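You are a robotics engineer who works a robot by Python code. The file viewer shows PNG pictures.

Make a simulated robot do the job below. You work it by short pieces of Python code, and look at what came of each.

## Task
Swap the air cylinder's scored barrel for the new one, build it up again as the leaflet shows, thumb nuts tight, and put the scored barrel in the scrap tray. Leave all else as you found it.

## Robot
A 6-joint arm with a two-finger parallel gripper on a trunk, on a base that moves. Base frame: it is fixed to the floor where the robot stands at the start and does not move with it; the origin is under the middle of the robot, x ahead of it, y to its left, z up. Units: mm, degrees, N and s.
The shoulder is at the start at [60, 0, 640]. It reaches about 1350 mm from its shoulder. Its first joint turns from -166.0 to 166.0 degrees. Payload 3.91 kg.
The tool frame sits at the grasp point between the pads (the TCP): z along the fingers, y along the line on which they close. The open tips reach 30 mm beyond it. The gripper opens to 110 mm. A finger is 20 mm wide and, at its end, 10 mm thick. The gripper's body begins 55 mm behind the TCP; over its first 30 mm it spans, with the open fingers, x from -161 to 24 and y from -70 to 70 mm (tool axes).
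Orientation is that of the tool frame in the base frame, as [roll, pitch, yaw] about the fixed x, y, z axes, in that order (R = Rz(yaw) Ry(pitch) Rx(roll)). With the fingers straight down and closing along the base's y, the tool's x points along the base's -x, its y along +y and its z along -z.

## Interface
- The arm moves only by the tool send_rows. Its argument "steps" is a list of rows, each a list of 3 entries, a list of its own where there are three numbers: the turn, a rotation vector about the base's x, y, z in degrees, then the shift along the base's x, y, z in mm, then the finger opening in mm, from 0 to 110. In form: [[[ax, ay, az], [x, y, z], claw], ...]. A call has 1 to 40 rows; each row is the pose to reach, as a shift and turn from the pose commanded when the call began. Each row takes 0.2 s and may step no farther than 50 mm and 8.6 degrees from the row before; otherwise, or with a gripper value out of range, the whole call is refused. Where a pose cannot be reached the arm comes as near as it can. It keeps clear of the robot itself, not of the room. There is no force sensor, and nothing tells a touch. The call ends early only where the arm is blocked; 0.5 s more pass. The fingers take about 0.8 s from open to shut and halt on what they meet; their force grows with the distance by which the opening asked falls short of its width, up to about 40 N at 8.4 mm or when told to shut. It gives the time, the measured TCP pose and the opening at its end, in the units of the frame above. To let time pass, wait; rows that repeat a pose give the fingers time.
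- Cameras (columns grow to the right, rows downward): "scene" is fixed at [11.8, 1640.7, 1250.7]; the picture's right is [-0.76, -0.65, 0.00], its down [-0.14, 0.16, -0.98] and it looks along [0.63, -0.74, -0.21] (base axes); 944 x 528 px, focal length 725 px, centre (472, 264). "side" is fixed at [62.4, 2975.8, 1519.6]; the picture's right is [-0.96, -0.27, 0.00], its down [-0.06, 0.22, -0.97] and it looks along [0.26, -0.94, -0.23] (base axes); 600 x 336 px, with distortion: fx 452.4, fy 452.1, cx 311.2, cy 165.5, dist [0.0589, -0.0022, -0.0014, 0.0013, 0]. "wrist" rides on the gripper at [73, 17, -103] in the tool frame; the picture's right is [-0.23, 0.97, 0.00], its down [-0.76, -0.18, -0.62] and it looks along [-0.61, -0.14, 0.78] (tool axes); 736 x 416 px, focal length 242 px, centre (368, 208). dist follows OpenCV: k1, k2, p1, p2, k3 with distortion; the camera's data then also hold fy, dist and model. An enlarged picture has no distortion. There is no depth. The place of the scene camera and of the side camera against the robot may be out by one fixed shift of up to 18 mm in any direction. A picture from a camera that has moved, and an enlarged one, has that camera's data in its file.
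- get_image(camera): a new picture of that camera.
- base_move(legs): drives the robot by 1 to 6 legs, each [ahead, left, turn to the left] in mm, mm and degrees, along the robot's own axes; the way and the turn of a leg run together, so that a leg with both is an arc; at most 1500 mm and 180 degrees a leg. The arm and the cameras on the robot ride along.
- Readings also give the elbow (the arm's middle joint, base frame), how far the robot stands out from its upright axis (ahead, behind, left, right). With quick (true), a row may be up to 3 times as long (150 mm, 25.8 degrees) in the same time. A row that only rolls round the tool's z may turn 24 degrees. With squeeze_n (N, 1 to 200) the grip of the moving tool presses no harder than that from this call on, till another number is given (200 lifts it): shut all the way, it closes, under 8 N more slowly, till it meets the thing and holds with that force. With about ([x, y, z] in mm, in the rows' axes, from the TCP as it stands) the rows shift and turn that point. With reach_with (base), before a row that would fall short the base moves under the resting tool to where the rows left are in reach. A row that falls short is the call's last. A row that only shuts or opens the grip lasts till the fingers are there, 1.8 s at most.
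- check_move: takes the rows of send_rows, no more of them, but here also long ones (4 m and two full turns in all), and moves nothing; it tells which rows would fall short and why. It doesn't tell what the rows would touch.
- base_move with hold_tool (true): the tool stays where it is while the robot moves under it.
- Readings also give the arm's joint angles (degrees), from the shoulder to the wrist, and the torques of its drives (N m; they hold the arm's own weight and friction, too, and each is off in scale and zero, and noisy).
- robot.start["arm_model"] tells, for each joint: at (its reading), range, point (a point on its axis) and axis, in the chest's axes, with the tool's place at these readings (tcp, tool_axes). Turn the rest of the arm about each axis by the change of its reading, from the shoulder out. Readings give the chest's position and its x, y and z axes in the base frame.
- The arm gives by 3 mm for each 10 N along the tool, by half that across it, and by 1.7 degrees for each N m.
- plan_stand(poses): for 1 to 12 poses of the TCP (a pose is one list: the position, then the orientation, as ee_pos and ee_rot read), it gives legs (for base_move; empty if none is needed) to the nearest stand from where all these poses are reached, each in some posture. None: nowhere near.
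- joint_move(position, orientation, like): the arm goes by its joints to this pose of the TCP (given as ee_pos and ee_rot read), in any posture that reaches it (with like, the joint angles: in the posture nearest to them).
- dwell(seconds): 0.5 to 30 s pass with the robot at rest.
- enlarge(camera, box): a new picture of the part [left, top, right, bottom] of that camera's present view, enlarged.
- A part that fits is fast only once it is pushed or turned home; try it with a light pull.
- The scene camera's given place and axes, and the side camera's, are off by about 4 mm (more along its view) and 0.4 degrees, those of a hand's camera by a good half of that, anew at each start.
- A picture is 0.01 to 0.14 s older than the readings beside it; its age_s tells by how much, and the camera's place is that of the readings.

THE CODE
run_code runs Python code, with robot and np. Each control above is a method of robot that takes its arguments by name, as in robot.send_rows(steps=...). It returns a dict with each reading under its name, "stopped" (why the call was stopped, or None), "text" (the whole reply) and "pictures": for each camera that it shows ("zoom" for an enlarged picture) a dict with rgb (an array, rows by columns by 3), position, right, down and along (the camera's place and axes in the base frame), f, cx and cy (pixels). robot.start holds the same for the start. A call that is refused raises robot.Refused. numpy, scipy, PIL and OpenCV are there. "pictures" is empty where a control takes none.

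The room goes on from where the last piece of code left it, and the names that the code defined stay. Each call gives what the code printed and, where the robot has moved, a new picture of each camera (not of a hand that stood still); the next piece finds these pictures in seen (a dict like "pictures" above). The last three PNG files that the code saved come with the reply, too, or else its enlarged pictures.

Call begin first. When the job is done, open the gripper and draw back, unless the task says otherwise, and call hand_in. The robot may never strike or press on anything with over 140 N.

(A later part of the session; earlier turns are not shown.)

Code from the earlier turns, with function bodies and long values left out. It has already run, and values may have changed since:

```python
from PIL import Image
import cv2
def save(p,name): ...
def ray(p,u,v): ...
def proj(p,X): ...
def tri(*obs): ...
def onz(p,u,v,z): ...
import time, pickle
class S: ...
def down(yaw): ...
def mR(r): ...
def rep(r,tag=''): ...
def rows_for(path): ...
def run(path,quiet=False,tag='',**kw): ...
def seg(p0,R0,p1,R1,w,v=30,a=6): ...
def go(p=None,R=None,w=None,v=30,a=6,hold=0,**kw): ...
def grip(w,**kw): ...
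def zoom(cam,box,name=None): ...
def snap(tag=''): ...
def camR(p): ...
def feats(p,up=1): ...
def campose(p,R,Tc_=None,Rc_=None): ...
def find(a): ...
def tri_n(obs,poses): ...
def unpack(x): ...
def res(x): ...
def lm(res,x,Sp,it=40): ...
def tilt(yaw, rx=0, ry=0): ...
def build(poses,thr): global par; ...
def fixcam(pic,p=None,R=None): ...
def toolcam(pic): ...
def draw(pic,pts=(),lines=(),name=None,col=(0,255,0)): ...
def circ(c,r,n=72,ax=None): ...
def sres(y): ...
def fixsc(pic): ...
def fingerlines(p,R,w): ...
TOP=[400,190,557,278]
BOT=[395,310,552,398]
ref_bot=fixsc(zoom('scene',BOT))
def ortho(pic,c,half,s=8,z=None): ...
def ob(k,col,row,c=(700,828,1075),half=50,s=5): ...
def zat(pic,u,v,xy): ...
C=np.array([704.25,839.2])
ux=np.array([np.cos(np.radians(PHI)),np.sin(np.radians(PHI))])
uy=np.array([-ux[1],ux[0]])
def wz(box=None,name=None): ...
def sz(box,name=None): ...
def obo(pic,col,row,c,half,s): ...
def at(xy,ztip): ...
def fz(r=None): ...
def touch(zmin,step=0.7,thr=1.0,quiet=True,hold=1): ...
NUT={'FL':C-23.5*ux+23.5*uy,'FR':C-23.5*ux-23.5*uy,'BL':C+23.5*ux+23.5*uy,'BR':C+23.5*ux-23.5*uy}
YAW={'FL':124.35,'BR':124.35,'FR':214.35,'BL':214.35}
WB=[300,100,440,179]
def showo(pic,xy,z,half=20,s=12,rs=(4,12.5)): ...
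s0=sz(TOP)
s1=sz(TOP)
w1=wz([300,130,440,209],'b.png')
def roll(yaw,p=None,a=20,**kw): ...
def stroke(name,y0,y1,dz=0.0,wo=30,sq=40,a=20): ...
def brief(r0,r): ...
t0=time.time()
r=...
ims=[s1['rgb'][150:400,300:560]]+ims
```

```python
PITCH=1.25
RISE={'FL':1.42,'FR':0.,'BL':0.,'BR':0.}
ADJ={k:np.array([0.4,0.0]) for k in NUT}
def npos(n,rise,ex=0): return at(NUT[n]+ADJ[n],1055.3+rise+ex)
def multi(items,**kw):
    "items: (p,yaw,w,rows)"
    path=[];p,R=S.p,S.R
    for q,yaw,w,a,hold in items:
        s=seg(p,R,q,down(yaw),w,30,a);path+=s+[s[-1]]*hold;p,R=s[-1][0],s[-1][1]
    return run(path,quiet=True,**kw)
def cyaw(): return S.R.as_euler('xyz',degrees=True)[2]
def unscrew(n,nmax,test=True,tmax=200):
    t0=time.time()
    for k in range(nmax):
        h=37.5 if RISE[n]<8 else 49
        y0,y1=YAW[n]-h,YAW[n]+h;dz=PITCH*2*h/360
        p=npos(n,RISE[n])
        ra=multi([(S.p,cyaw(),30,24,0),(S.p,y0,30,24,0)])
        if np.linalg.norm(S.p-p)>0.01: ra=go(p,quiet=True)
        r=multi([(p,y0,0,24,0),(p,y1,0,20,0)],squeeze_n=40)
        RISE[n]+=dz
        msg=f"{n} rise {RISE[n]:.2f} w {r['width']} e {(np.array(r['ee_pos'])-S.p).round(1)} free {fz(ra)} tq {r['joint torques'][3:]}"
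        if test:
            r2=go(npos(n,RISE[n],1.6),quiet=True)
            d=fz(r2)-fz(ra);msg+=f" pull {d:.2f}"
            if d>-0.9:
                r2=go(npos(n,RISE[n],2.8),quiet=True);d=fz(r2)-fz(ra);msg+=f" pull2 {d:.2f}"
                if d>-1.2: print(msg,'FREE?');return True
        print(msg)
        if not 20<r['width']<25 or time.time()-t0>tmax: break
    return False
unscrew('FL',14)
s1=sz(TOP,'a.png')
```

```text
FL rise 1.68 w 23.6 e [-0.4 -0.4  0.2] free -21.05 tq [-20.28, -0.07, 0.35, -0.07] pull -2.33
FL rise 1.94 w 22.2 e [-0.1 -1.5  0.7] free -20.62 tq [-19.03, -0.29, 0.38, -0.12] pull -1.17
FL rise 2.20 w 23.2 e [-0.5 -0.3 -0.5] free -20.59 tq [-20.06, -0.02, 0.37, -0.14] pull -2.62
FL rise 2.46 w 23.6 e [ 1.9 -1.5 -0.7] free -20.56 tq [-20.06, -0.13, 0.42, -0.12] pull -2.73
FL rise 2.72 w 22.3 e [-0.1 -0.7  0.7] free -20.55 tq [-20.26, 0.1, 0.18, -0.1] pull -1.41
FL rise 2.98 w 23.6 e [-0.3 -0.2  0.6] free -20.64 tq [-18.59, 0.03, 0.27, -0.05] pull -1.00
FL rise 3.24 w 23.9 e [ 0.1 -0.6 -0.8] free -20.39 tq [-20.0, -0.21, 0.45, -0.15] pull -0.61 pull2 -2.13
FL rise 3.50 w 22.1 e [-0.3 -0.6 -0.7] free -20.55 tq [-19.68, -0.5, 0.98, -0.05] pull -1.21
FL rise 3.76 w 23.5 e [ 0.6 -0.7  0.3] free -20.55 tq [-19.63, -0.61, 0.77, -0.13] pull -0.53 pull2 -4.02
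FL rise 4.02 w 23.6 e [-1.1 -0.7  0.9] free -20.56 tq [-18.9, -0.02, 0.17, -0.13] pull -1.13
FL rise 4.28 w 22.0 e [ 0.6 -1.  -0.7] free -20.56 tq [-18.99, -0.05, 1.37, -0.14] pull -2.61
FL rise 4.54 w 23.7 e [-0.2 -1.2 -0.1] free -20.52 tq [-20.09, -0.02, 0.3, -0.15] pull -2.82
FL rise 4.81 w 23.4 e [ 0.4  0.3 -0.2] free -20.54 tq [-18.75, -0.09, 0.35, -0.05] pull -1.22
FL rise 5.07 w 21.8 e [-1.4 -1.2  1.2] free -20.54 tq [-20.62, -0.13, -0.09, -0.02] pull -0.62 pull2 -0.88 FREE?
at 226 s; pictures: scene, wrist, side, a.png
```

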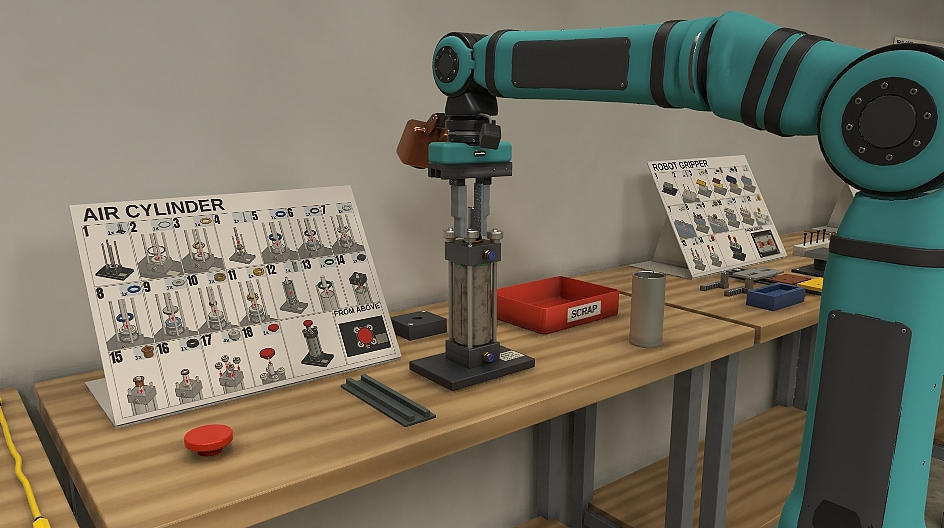

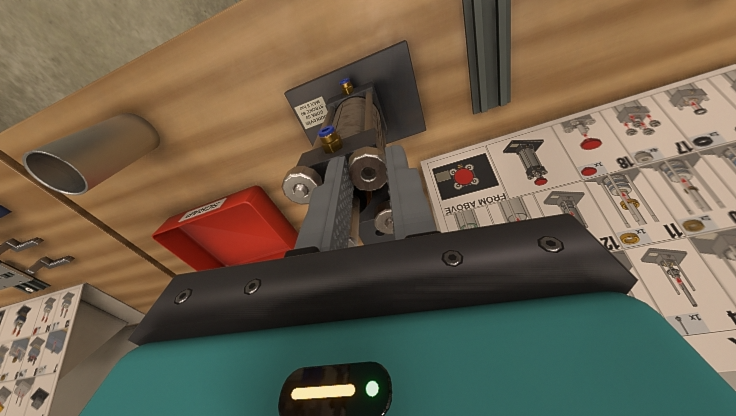

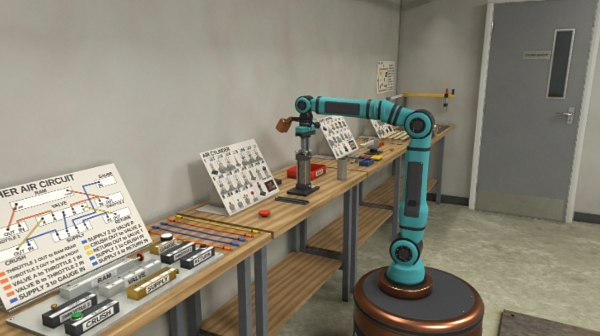

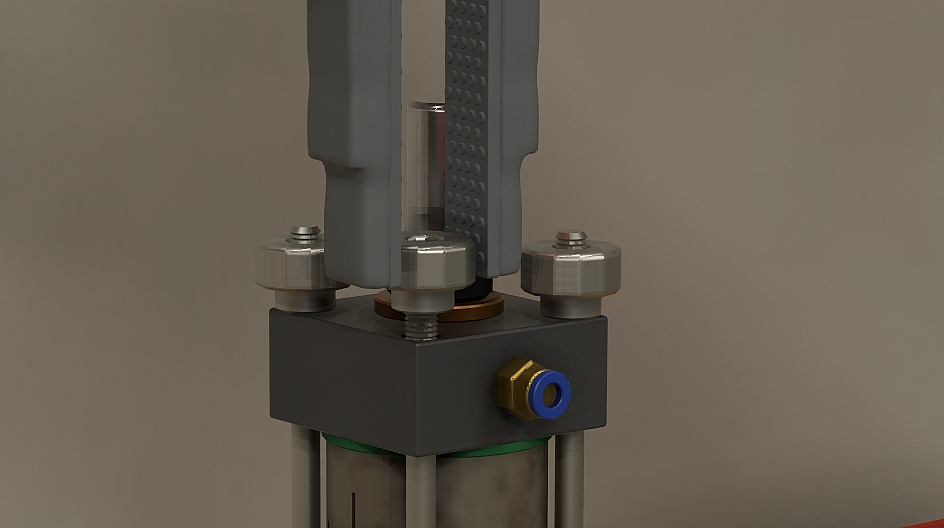

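```python
def liftoff(n,top=26):
    out=[]
    for ex in (4.3,6,8,11,15,20,top):
        r=go(npos(n,RISE[n],ex),v=2.5,quiet=True);out.append((ex,fz(r),r['joint torques'][5]))
        if fz(r)<-23.5: print(out);return False
    print(out);return True
ok=liftoff('FL')
s1=sz(TOP,'a.png');w1=wz([300,130,440,209],'b.png')
```

```text
[(4.3, -20.6, -0.03), (6, -21.23, 0.01), (8, -21.07, 0.04), (11, -21.13, 0.04), (15, -21.29, 0.04), (20, -21.32, 0.04), (26, -20.78, -0.06)]
at 231 s; pictures: scene, wrist, side, a.png, b.png
```

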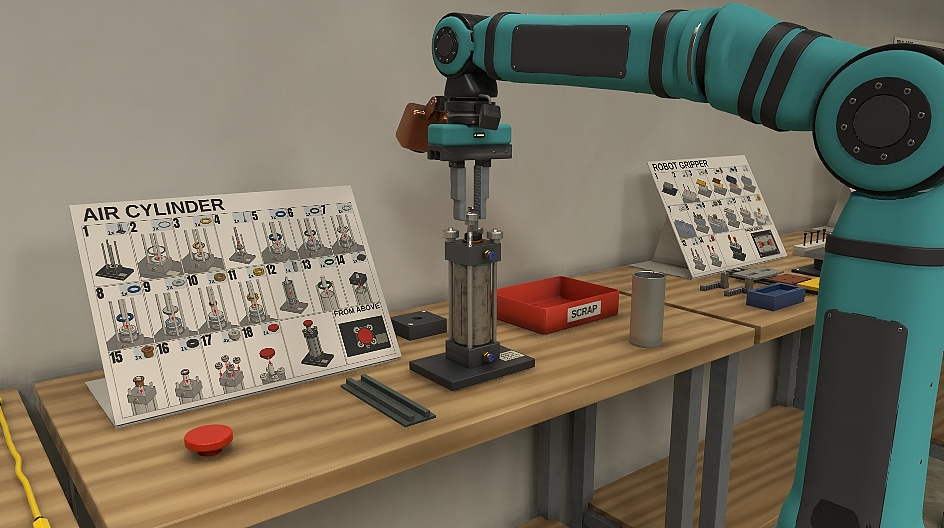

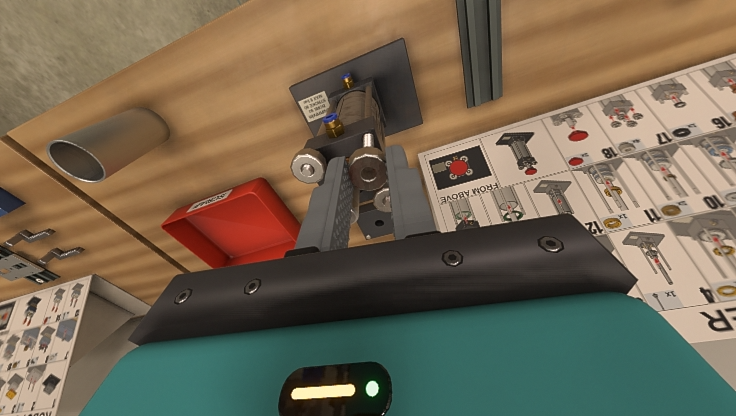

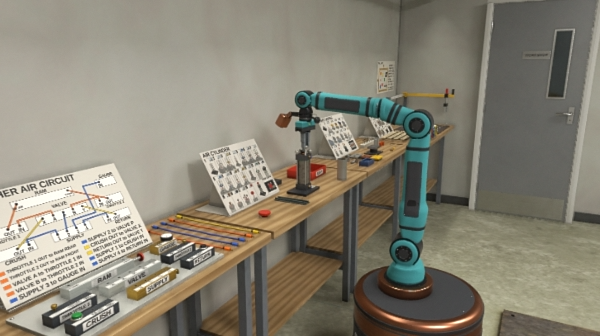

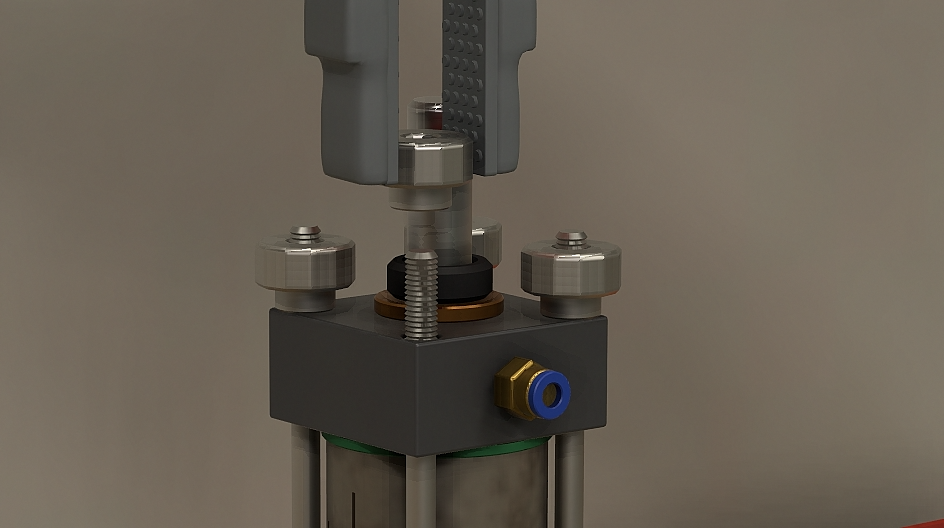

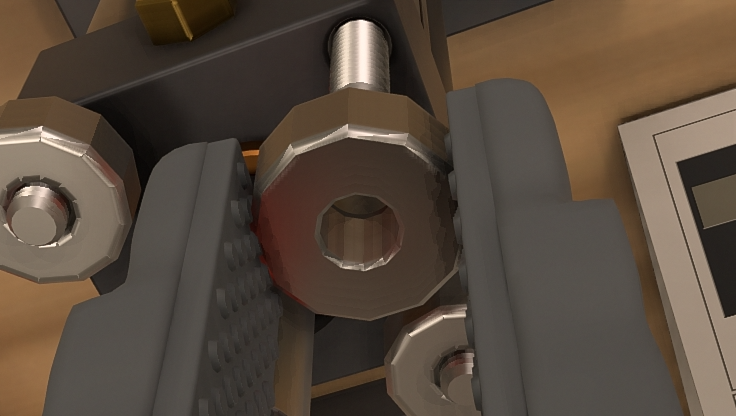

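```python
SPOT={'FL':(706,1095),'FR':(742,1088),'BL':(718,1155),'BR':(754,1148)}
PLACED={}
def park(n):
    go([S.p[0],S.p[1],1150],v=25,quiet=True)
    go([*SPOT[n],1150],169.35,v=45,a=8,quiet=True)
    go([*SPOT[n],900],v=45,quiet=True)
    go([*SPOT[n],889.5],v=5,quiet=True)
    ok=touch(881,thr=0.8)
    if not ok: return False
    go(S.p+[0,0,0.6],quiet=True);PLACED[n]=(S.p.copy(),S.R)
    grip(34,quiet=True);go(S.p+[0,0,20],v=7,quiet=True);go(S.p+[0,0,20],v=20,quiet=True)
    return True
print(park('FL'))
b=sz([220,350,420,462],'a.png')
```

```text
touch [(np.float64(888.8), 889.3, -20.81), (np.float64(888.1), 888.3, -20.52), (np.float64(887.4), 888.1, -20.46), (np.float64(886.7), 888.1, -19.32)]
True
at 241 s; pictures: scene, wrist, side, a.png
```

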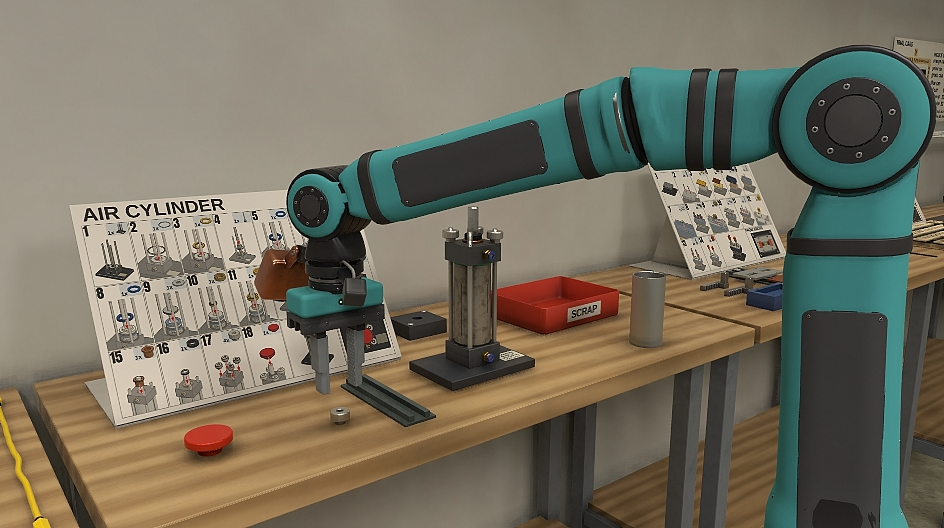

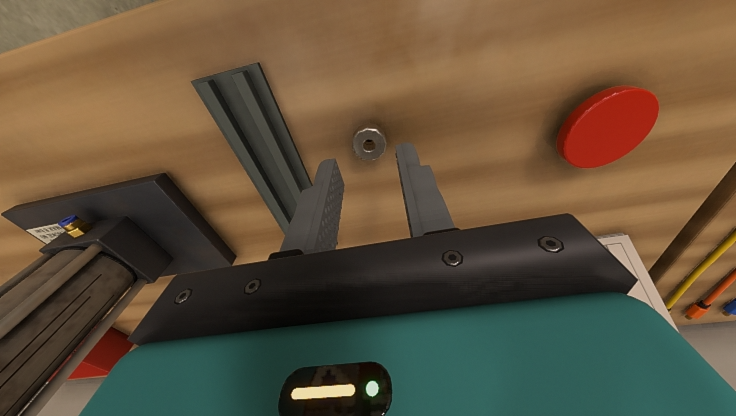

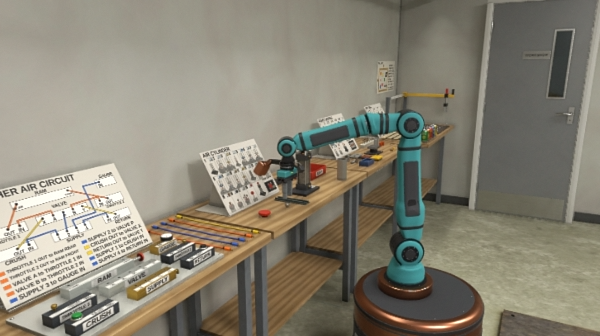

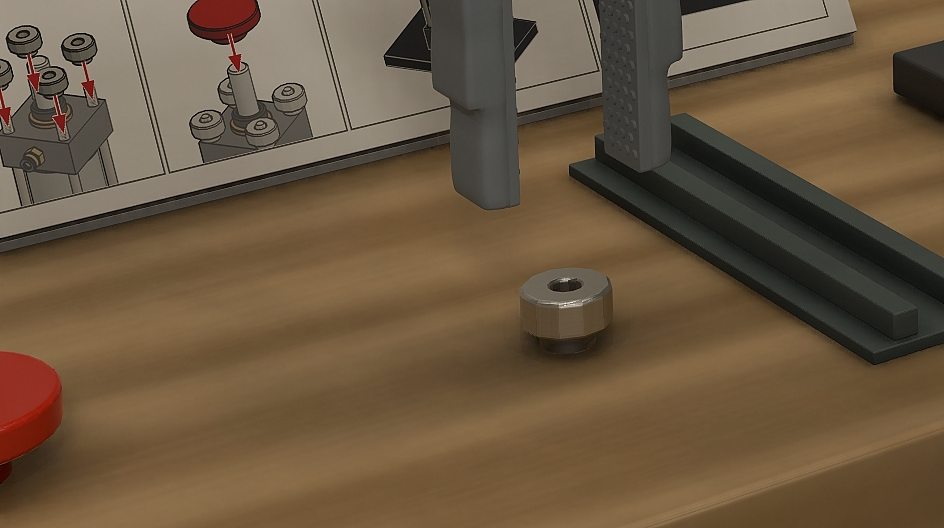

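```python
def gray(p): return cv2.cvtColor(np.asarray(p['rgb']).astype(np.uint8),cv2.COLOR_RGB2GRAY).astype(np.float32)
def shift(a,b,box,m=12):
    l,t,r_,bt=box;T_=gray(a)[t:bt,l:r_];I=gray(b)[t-m:bt+m,l-m:r_+m]
    c=cv2.matchTemplate(I,T_,cv2.TM_CCOEFF_NORMED);j,i=np.unravel_index(c.argmax(),c.shape)
    def sub(v): return 0.5*(v[0]-v[2])/(v[0]-2*v[1]+v[2]) if len(v)==3 else 0
    return round(float(i-m+sub(c[j,max(i-1,0):i+2])),2),round(float(j-m+sub(c[max(j-1,0):j+2,i])),2),round(float(c.max()),2)
def basecheck():
    b=sz(BOT);print('base shift px',[shift(ref_bot,b,bx) for bx in ([70,295,130,370],[310,410,380,495],[790,270,860,355],[630,240,780,310],[520,245,600,315])]);return b
def over(n):
    go([S.p[0],S.p[1],1160],v=45,quiet=True)
    go(at(NUT[n]+ADJ[n],1130),YAW[n],w=32,v=40,a=8,quiet=True)
    go(at(NUT[n]+ADJ[n],1074),v=15,hold=1)
    w1=wz([300,110,440,189]);s1=sz(TOP)
    print(w1['tp'])
    Image.fromarray(np.hstack([showo(w1,w1['tp'],1068.4,s=13)[:520],s1['rgb'][:520,220:700]])).save('a.png')
    return w1
basecheck()
w1=over('BR')
```

```text
base shift px [(0.15, -0.0, 1.0), (0.11, 0.08, 0.99), (0.17, -0.0, 1.0), (0.19, 0.01, 0.99), (0.25, 0.21, 0.97)]
 t 246.6 pos [723.7, 811.2, 1106.0] rot [179.9, -0.1, 124.3] w 31.5 err [ 0.3 -1.1  0.7] [ 0.14 -0.03 -0.05] j [-4.2, -2.8, 0.0, 89.5, 0.1, 93.2, 44.4] tq [0.33, -23.16, -1.79, -20.88, -0.25, -0.08, -0.07] 
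[ 723.43662517  811.81610048 1105.45038205]
at 247 s; pictures: scene, wrist, side, a.png
```

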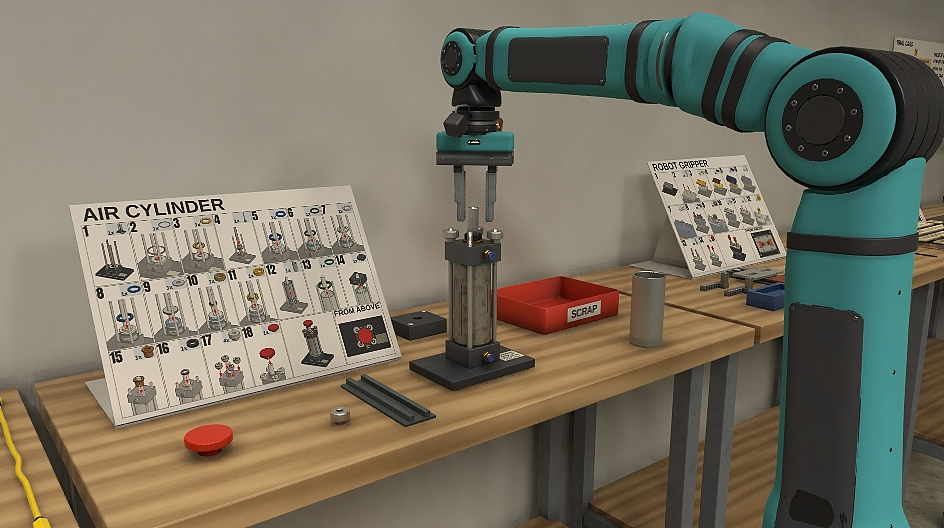

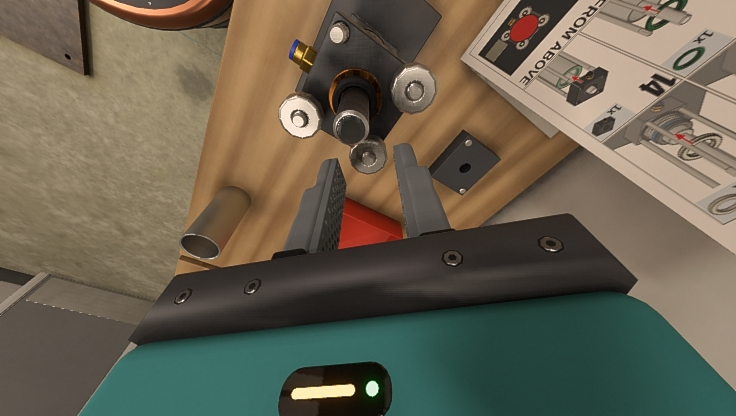

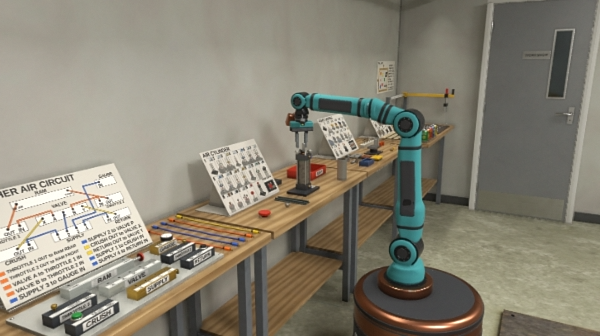

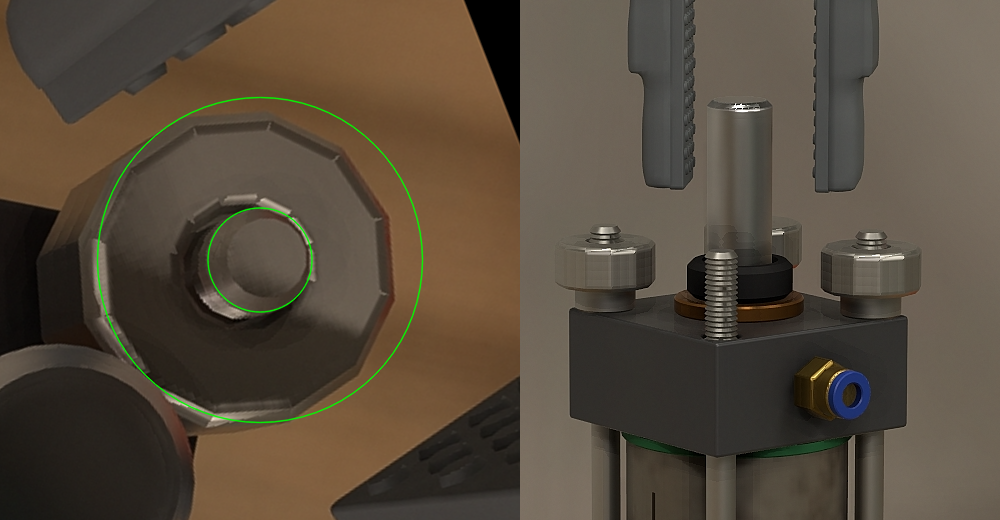

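```python
def breakloose(n):
    go(R=YAW[n]-30,a=15,quiet=True)
    go(npos(n,0),v=6,w=31,quiet=True)
    r=grip(0,squeeze_n=40)
    out=[]
    for y in (-22,-16,-10,0,30):
        r=go(R=YAW[n]+y,a=4 if y<10 else 10,quiet=True);out.append((r['joint torques'][6],r['width']))
    print(out);RISE[n]=0.17
breakloose('BR')
unscrew('BR',16,test=False,tmax=250)
fr=unscrew('BR',6,test=True);print(fr)
s1=sz(TOP,'a.png')
```

```text
t 249.2 pos [722.7, 813.1, 1086.8] rot [-180.0, -0.2, 94.6] w 22.8 err [-0.7  0.8  0.2] [0.2  0.02 0.25] j [-4.2, -3.1, 0.0, 91.7, 0.2, 91.2, 74.0] tq [1.88, -22.05, -1.58, -20.84, -0.55, -0.49, -0.14] 
[(-0.31, 22.2), (-0.43, 22.2), (-0.24, 22.2), (-0.17, 22.2), (-0.1, 22.2)]
BR rise 0.43 w 23.6 e [-0.4 -0.2  0.7] free -20.99 tq [-21.18, -0.63, -0.33, 0.05]
BR rise 0.69 w 22.1 e [-0.5 -0.9  1.2] free -21.03 tq [-21.1, -0.59, -0.5, -0.06]
BR rise 0.95 w 23.3 e [-0.4 -0.9  1. ] free -20.99 tq [-20.12, -0.25, 0.32, -0.11]
BR rise 1.21 w 23.6 e [-0.1 -0.7 -0.1] free -20.51 tq [-20.06, -0.28, 0.19, -0.11]
BR rise 1.47 w 21.8 e [ 0.4 -0.  -0.1] free -20.97 tq [-21.25, -0.65, -0.28, -0.04]
BR rise 1.73 w 23.4 e [-1.3 -1.2 -0.8] free -21.08 tq [-21.19, -0.64, -0.38, -0.16]
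BR rise 1.99 w 23.8 e [-0.5 -0.3  1.4] free -21.01 tq [-19.91, -0.29, 0.4, -0.11]
BR rise 2.25 w 22.2 e [-0.1  0.6 -0.3] free -21.13 tq [-20.18, -0.28, 0.37, -0.08]
BR rise 2.51 w 23.4 e [-0.4  0.7 -0.4] free -21.03 tq [-20.79, -0.65, -0.54, -0.12]
BR rise 2.77 w 23.3 e [ 0.4 -0.7 -0.2] free -20.55 tq [-20.0, -0.29, 0.27, -0.13]
BR rise 3.03 w 22.4 e [-0.7  0.2  0.6] free -21.0 tq [-20.55, -0.51, -0.61, -0.05]
BR rise 3.29 w 23.6 e [-0.5  1.2  1.5] free -20.95 tq [-20.22, -0.35, 0.34, -0.05]
BR rise 3.56 w 23.6 e [-0.9  0.1 -0.2] free -20.9 tq [-21.05, -0.42, -0.51, -0.06]
BR rise 3.82 w 22.1 e [ 0.5 -1.1  1.4] free -20.88 tq [-20.11, -0.43, 0.39, -0.1]
BR rise 4.08 w 23.5 e [-0.5  0.1  0.5] free -20.83 tq [-20.15, -0.2, 0.27, -0.07]
BR rise 4.34 w 23.3 e [0.4 1.1 1.3] free -20.99 tq [-20.02, -0.2, 0.29, -0.09]
BR rise 4.60 w 22.1 e [-1.2  0.2  1.2] free -20.91 tq [-21.03, -0.59, -0.44, -0.13] pull -1.67
BR rise 4.86 w 23.5 e [0.8 0.7 0.8] free -20.55 tq [-20.19, -0.41, 0.28, -0.03] pull -1.26
BR rise 5.12 w 23.8 e [-0.4 -0.8  1. ] free -20.45 tq [-20.49, -0.45, -0.1, -0.07] pull -0.99
BR rise 5.38 w 21.9 e [-0.8  0.1  1.5] free -20.6 tq [-20.3, -0.19, 0.06, -0.07] pull -0.89 pull2 -0.64 FREE?
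True
at 337 s; pictures: scene, wrist, side, a.png
```

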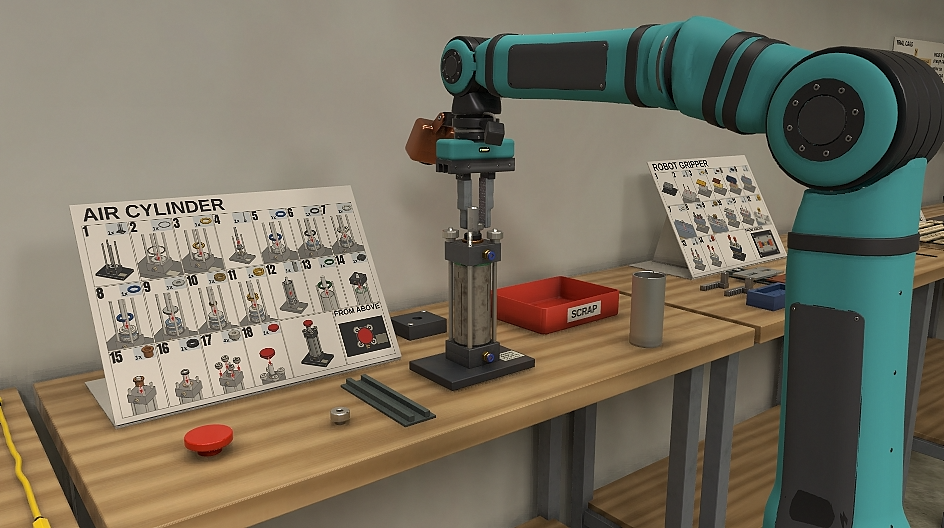

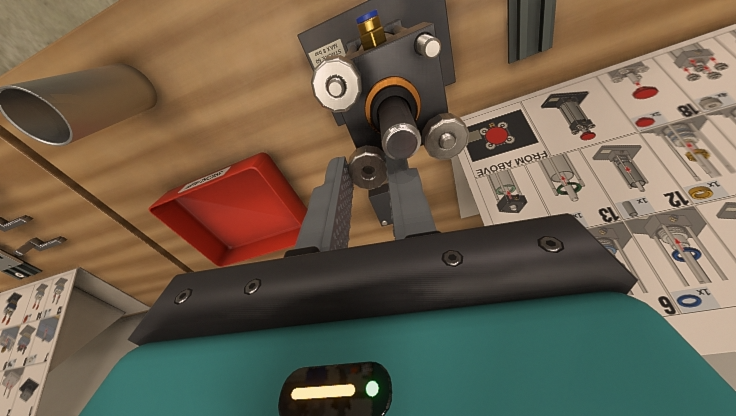

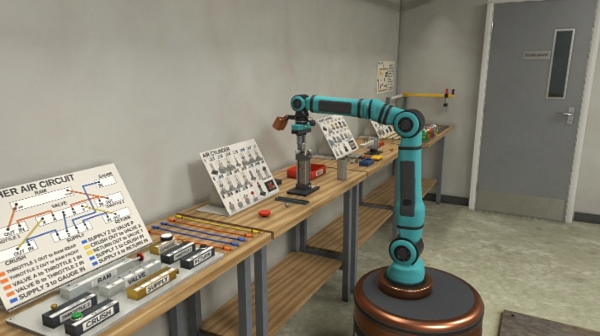

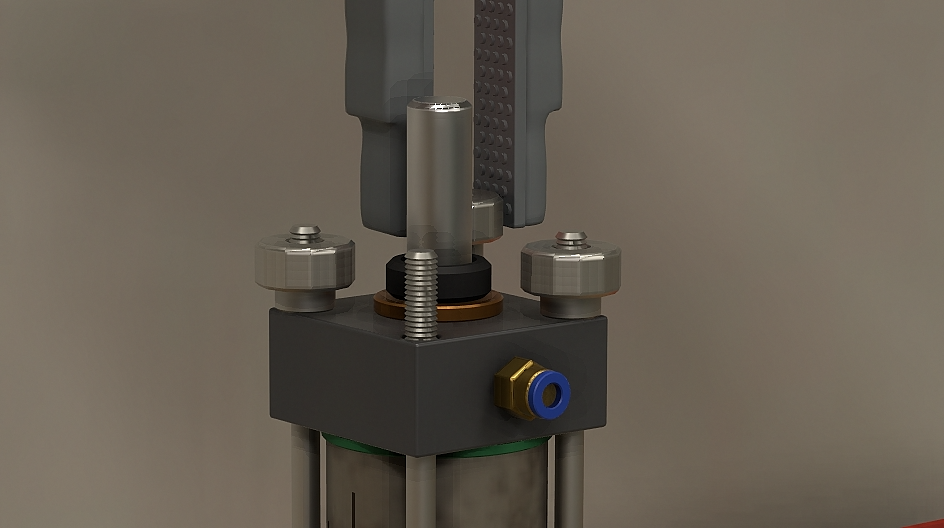

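```python
if liftoff('BR') and 20<S.last['width']<25:
    print(park('BR'));b=sz([220,350,420,462],'b.png')
    basecheck()
    w1=over('FR')
```

```text
[(4.3, -21.81, -0.1), (6, -21.21, 0.02), (8, -22.02, -0.36), (11, -21.24, 0.0), (15, -21.07, -0.12), (20, -21.13, 0.01), (26, -21.01, 0.05)]
touch [(np.float64(888.8), 890.4, -21.03), (np.float64(888.1), 889.1, -20.81), (np.float64(887.4), 888.9, -20.42), (np.float64(886.7), 888.9, -18.99)]
True
base shift px [(0.07, -0.06, 1.0), (0.01, 0.03, 0.99), (0.08, -0.0, 1.0), (0.1, 0.01, 1.0), (0.09, 0.09, 0.99)]
 t 358.2 pos [676.7, 820.3, 1106.3] rot [-179.9, 0.0, -145.9] w 32.0 err [-0.5 -0.7  1. ] [-0.08 -0.06 -0.25] j [-4.2, -7.3, 0.0, 93.8, 0.0, 93.2, -45.5] tq [1.18, -18.98, -1.79, -20.48, 0.11, -0.05, -0.14] 
[ 677.16370829  820.04487536 1104.2853903 ]
at 358 s; pictures: scene, wrist, side, b.png, a.png
```

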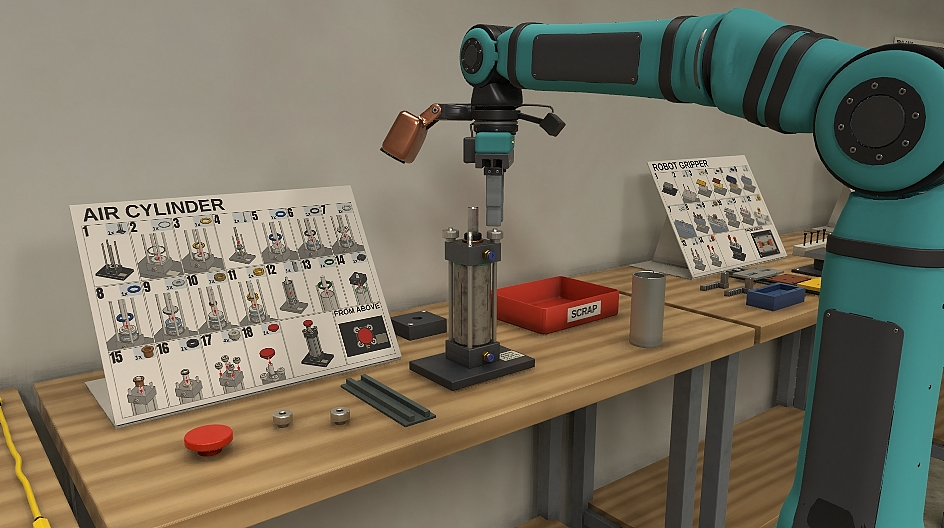

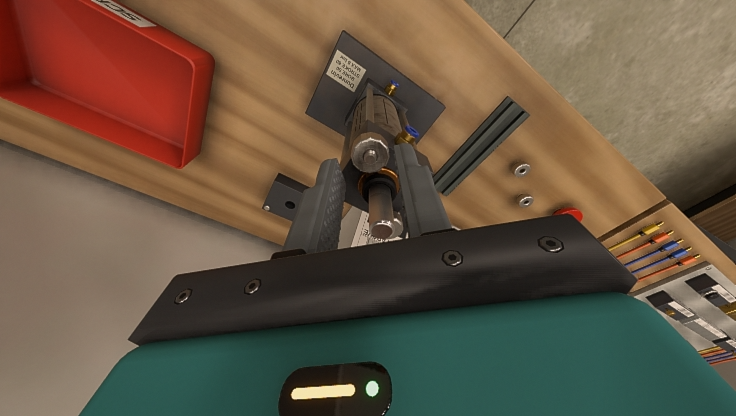

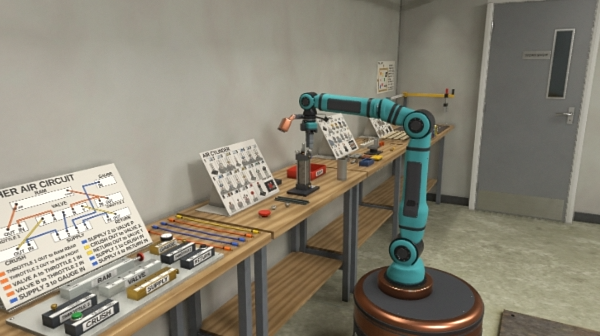

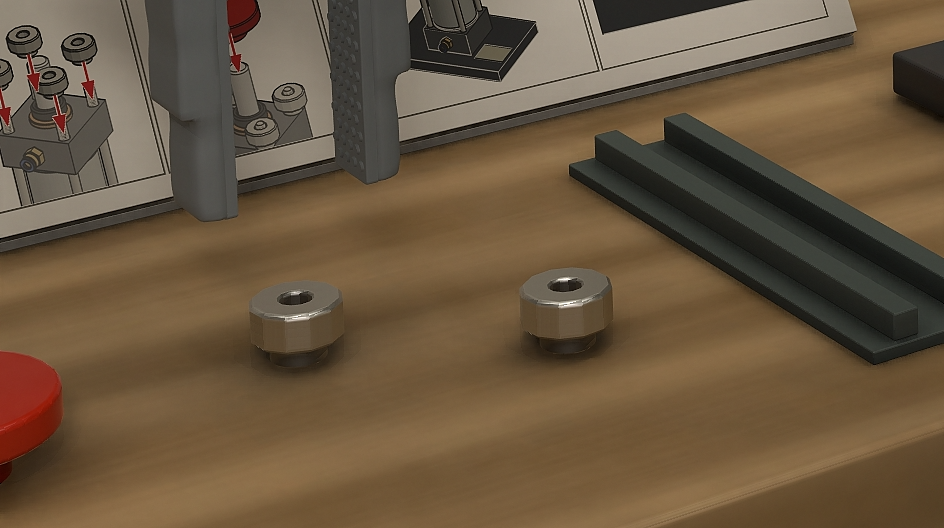

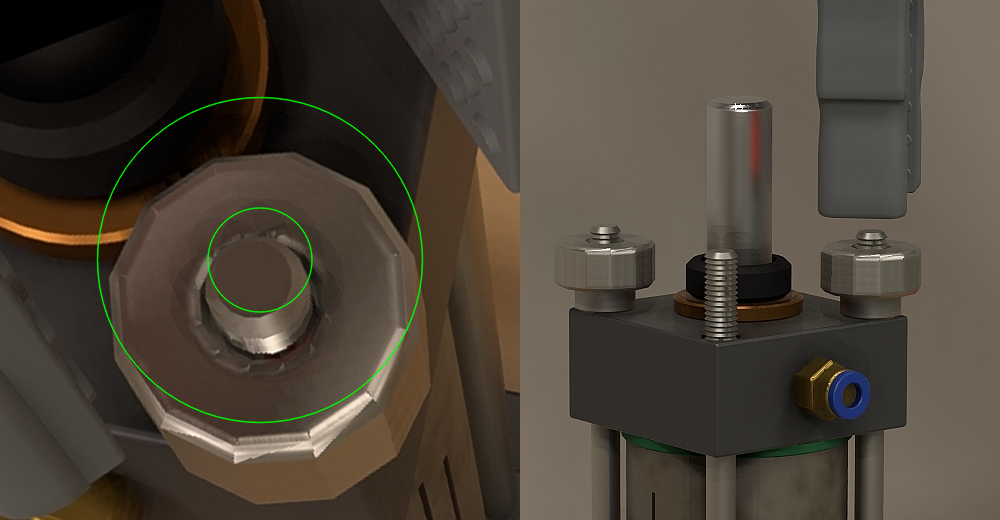

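```python
ADJ['FR']=np.array([-0.4,0.3])
breakloose('FR')
unscrew('FR',17,test=False,tmax=280)
fr=unscrew('FR',6,test=True);print(fr)
s1=sz(TOP,'a.png')
```

```text
t 360.8 pos [677.4, 821.4, 1087.2] rot [180.0, -0.1, -175.7] w 22.9 err [1.  0.1 0.6] [-0.01  0.1  -0.05] j [-4.2, -7.6, 0.0, 96.1, 0.1, 91.5, -15.7] tq [1.48, -18.91, -1.65, -20.38, -0.29, -0.02, -0.15] 
[(-0.37, 22.4), (-0.57, 22.4), (-0.4, 22.2), (-0.33, 22.2), (-0.13, 22.2)]
FR rise 0.43 w 23.7 e [-0.3 -1.6  0.6] free -21.06 tq [-20.54, 0.05, 0.71, -0.17]
FR rise 0.69 w 22.1 e [-0.  -1.1  0.2] free -20.97 tq [-20.16, 0.08, 0.55, -0.16]
FR rise 0.95 w 23.5 e [ 0.4 -1.9  0.9] free -20.68 tq [-20.3, 0.06, 0.75, -0.14]
FR rise 1.21 w 23.7 e [ 0.5 -1.5  1.5] free -21.14 tq [-20.4, -0.01, 0.72, -0.14]
FR rise 1.47 w 22.1 e [-1.  -1.7  0.7] free -20.77 tq [-19.8, -0.01, 0.61, -0.14]
FR rise 1.73 w 23.5 e [ 0.4 -2.4  0.9] free -20.62 tq [-19.81, 0.43, 1.35, -0.14]
FR rise 1.99 w 23.5 e [ 1.2 -1.6  2.7] free -20.68 tq [-20.29, 0.05, 0.73, -0.13]
FR rise 2.25 w 22.0 e [-1.6 -0.6  0.6] free -20.48 tq [-19.75, 0.07, 0.69, -0.17]
FR rise 2.51 w 23.4 e [-1.4 -1.   0.9] free -21.05 tq [-18.64, 0.12, 0.65, -0.09]
FR rise 2.77 w 23.5 e [ 0.1 -0.8  1.1] free -20.53 tq [-20.33, 0.2, 0.65, -0.12]
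FR rise 3.03 w 22.4 e [-0.2 -1.4  1. ] free -21.0 tq [-19.27, 0.38, 1.17, -0.13]
FR rise 3.29 w 23.6 e [ 0.4 -1.2  2.5] free -20.58 tq [-18.7, 0.02, 0.83, -0.07]
FR rise 3.56 w 23.5 e [-0.1 -1.   1.6] free -20.98 tq [-17.85, 0.53, 1.49, -0.01]
FR rise 3.82 w 22.4 e [-0.8 -0.2  1.5] free -20.6 tq [-20.18, 0.19, 0.63, -0.12]
FR rise 4.08 w 23.3 e [ 1.1 -1.5  1.4] free -20.51 tq [-20.16, -0.05, 0.47, -0.12]
FR rise 4.34 w 23.6 e [-0.8 -1.   0.9] free -20.72 tq [-20.35, 0.1, 0.75, -0.12]
FR rise 4.60 w 22.3 e [-0.4 -0.9  1.1] free -20.62 tq [-20.13, 0.02, 0.59, -0.08]
FR rise 4.86 w 23.2 e [-0.1 -1.4  2.2] free -20.75 tq [-20.21, 0.09, 0.74, -0.11] pull -2.54
FR rise 5.12 w 23.7 e [-1.4 -0.9  1.8] free -20.67 tq [-19.02, 0.0, 0.69, -0.07] pull -0.32 pull2 -0.27 FREE?
True
at 443 s; pictures: scene, wrist, side, a.png
```

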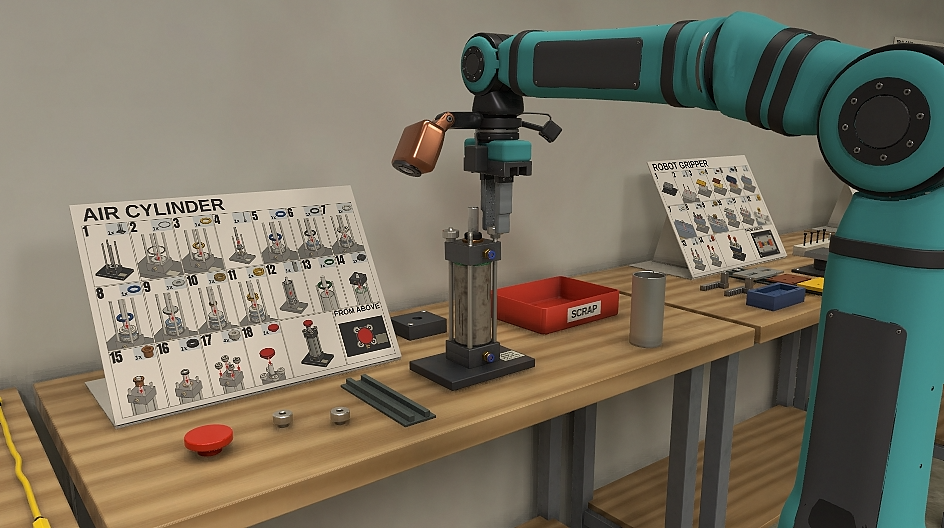

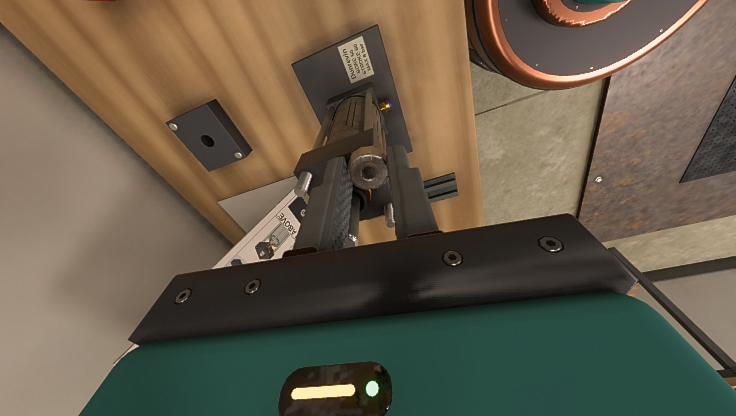

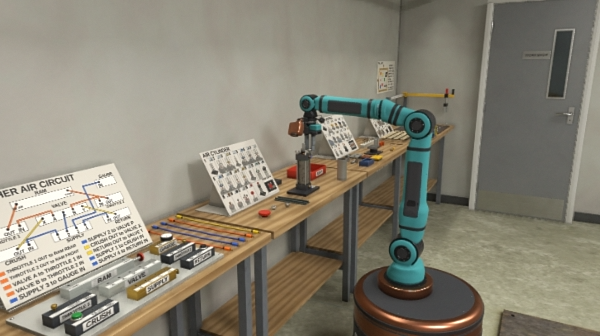

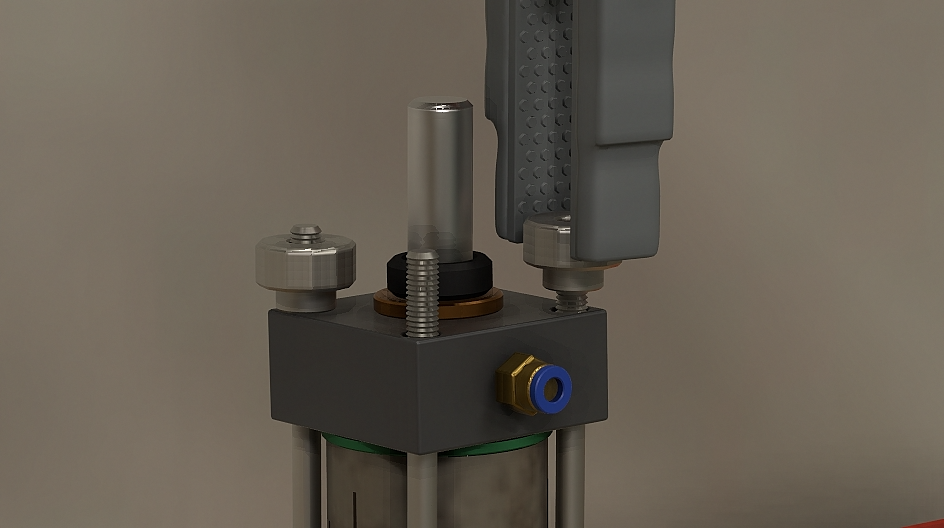

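```python
if liftoff('FR') and 20<S.last['width']<25:
    print(park('FR'));b=sz([220,350,420,462],'b.png')
    basecheck()
    w1=over('BL')
```

```text
[(4.3, -21.22, 0.54), (6, -20.37, 0.14), (8, -21.05, 0.42), (11, -21.24, 0.48), (15, -21.05, 0.52), (20, -21.05, 0.18), (26, -21.0, 0.16)]
touch [(np.float64(888.8), 889.5, -20.53), (np.float64(888.1), 890.2, -20.49), (np.float64(887.4), 890.2, -20.38), (np.float64(886.7), 890.2, -18.06)]
True
base shift px [(1.03, 0.24, 1.0), (1.84, 0.19, 0.98), (0.97, -0.11, 1.0), (0.87, -0.04, 0.98), (1.4, 0.27, 0.95)]
 t 464.5 pos [730.9, 858.2, 1106.8] rot [-179.9, 0.0, -145.7] w 31.7 err [-1.2 -0.3  1.5] [-0.08 -0.06 -0.05] j [-9.0, -2.8, 0.0, 89.2, 0.0, 93.2, -40.8] tq [1.09, -23.78, -1.61, -20.6, 0.09, -0.06, -0.14] 
[ 731.1357389   857.63255476 1106.90974844]
at 464 s; pictures: scene, wrist, side, b.png, a.png
```

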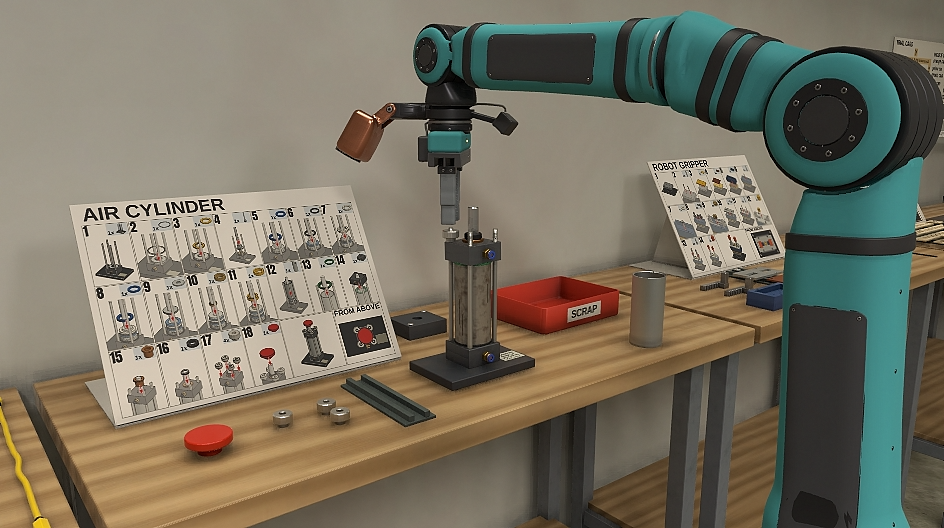

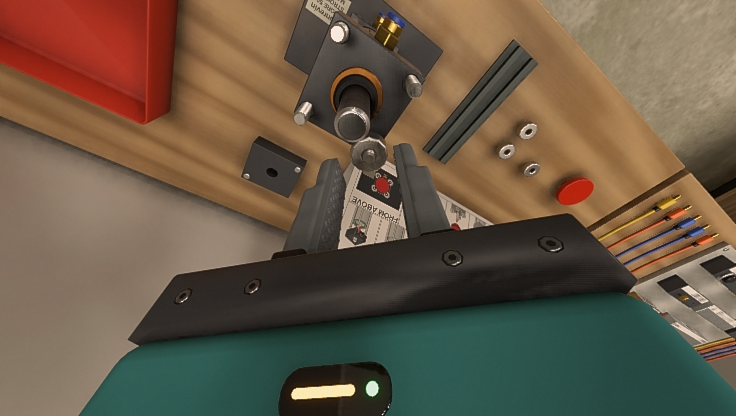

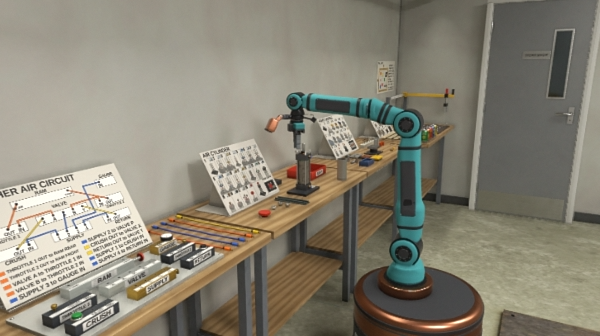

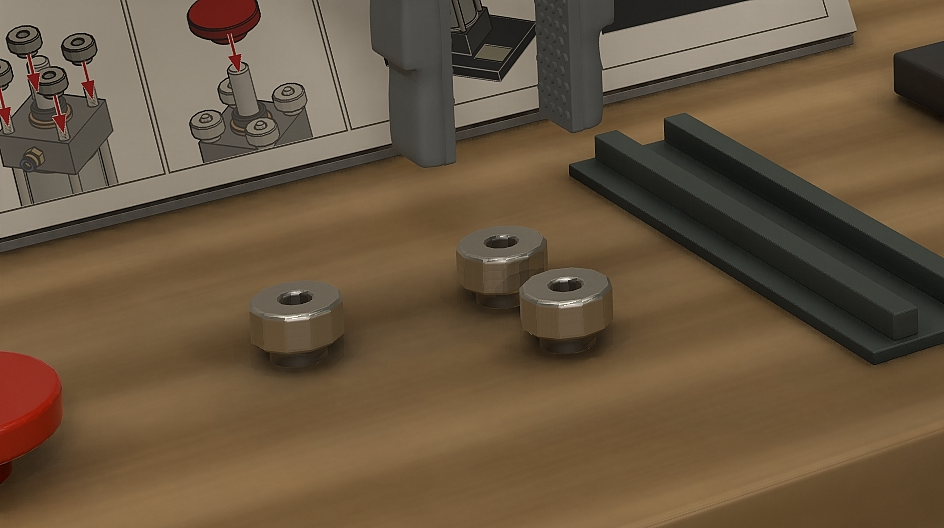

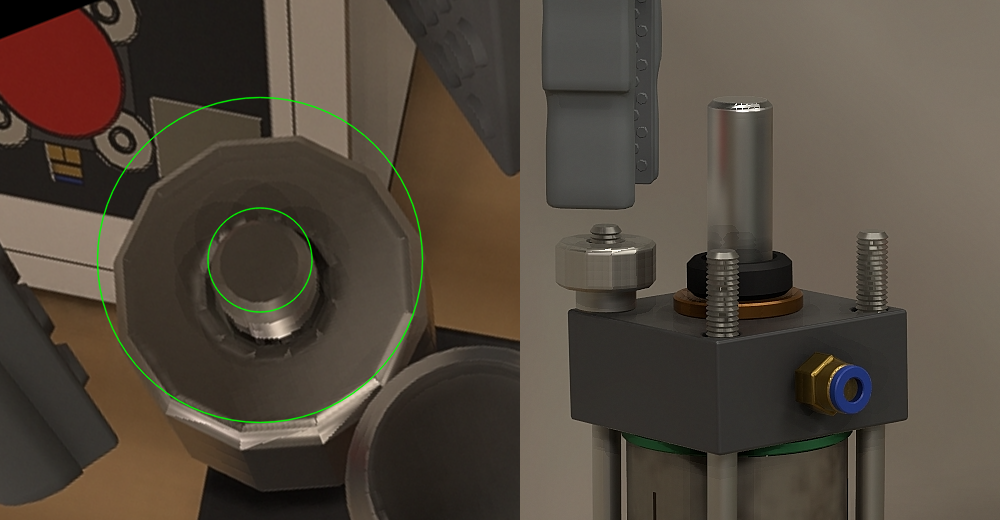

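```python
ADJ['BL']=np.array([0.2,-0.3])
breakloose('BL')
unscrew('BL',17,test=False,tmax=280)
fr=unscrew('BL',6,test=True);print(fr)
s1=sz(TOP,'a.png')
```

```text
t 467.2 pos [732.2, 857.8, 1088.3] rot [180.0, 0.0, -175.5] w 22.9 err [ 0.3 -0.4  1.7] [-0.    0.    0.15] j [-9.0, -2.9, 0.0, 91.4, 0.1, 91.4, -11.1] tq [1.58, -23.26, -1.69, -20.7, -0.49, 0.14, -0.07] 
[(-0.31, 22.1), (-0.41, 22.2), (-0.35, 22.2), (-0.26, 22.2), (-0.17, 22.2)]
BL rise 0.43 w 23.7 e [-0.6  0.1  0.9] free -20.55 tq [-20.9, -0.36, -0.2, -0.13]
BL rise 0.69 w 22.5 e [-0.7  0.1  1.1] free -20.65 tq [-20.66, -0.48, -0.43, -0.14]
BL rise 0.95 w 23.2 e [-1.1 -0.3  2. ] free -20.64 tq [-21.12, -0.4, -0.41, -0.14]
BL rise 1.21 w 23.8 e [-1.5  0.4  0.8] free -21.1 tq [-21.01, -0.36, -0.37, -0.15]
BL rise 1.47 w 22.1 e [-1.2 -0.1  2. ] free -20.88 tq [-21.11, -0.35, -0.26, -0.12]
BL rise 1.73 w 23.5 e [ 0.5 -0.7  2.4] free -21.06 tq [-20.79, 0.43, -0.07, -0.1]
BL rise 1.99 w 23.4 e [-1.4  0.3  1.1] free -20.63 tq [-20.79, -0.34, -0.24, -0.06]
BL rise 2.25 w 22.1 e [0.5 0.6 3.3] free -20.93 tq [-20.63, -0.37, -0.42, -0.06]
BL rise 2.51 w 23.3 e [-0.9 -1.5  2.5] free -20.7 tq [-20.73, -0.3, -0.24, -0.15]
BL rise 2.77 w 23.4 e [-1.  -1.2  2.4] free -20.81 tq [-20.87, 0.63, -0.21, -0.13]
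BL rise 3.03 w 22.3 e [-1.6  0.3  1.2] free -20.95 tq [-20.08, 0.02, 0.21, -0.11]
BL rise 3.29 w 23.4 e [-1.6  0.2  1.3] free -20.68 tq [-21.1, -0.44, -0.25, -0.13]
BL rise 3.56 w 23.6 e [-0.7 -1.2  2. ] free -20.7 tq [-20.19, 0.09, 0.34, -0.13]
BL rise 3.82 w 22.2 e [-0.8 -0.6  2.2] free -20.72 tq [-20.79, -0.38, -0.23, -0.07]
BL rise 4.08 w 23.5 e [ 0.1 -0.   2.8] free -21.12 tq [-20.66, -0.4, -0.37, -0.11]
BL rise 4.34 w 23.6 e [ 0.1 -0.2  2.4] free -20.59 tq [-20.77, -0.37, -0.39, -0.07]
BL rise 4.60 w 22.1 e [-0.2  0.5  1.8] free -21.08 tq [-21.44, -0.43, -0.27, -0.15]
BL rise 4.86 w 23.5 e [-0.7  0.4  3.2] free -21.04 tq [-21.09, -0.43, -0.15, -0.07] pull -2.46
BL rise 5.12 w 23.6 e [-1.3 -0.7  2.7] free -20.69 tq [-20.99, -0.42, -0.29, -0.13] pull -0.99
BL rise 5.38 w 22.3 e [-1.   0.4  2. ] free -20.54 tq [-20.76, 0.14, 0.05, -0.12] pull -0.64 pull2 -0.84 FREE?
True
at 555 s; pictures: scene, wrist, side, a.png
```

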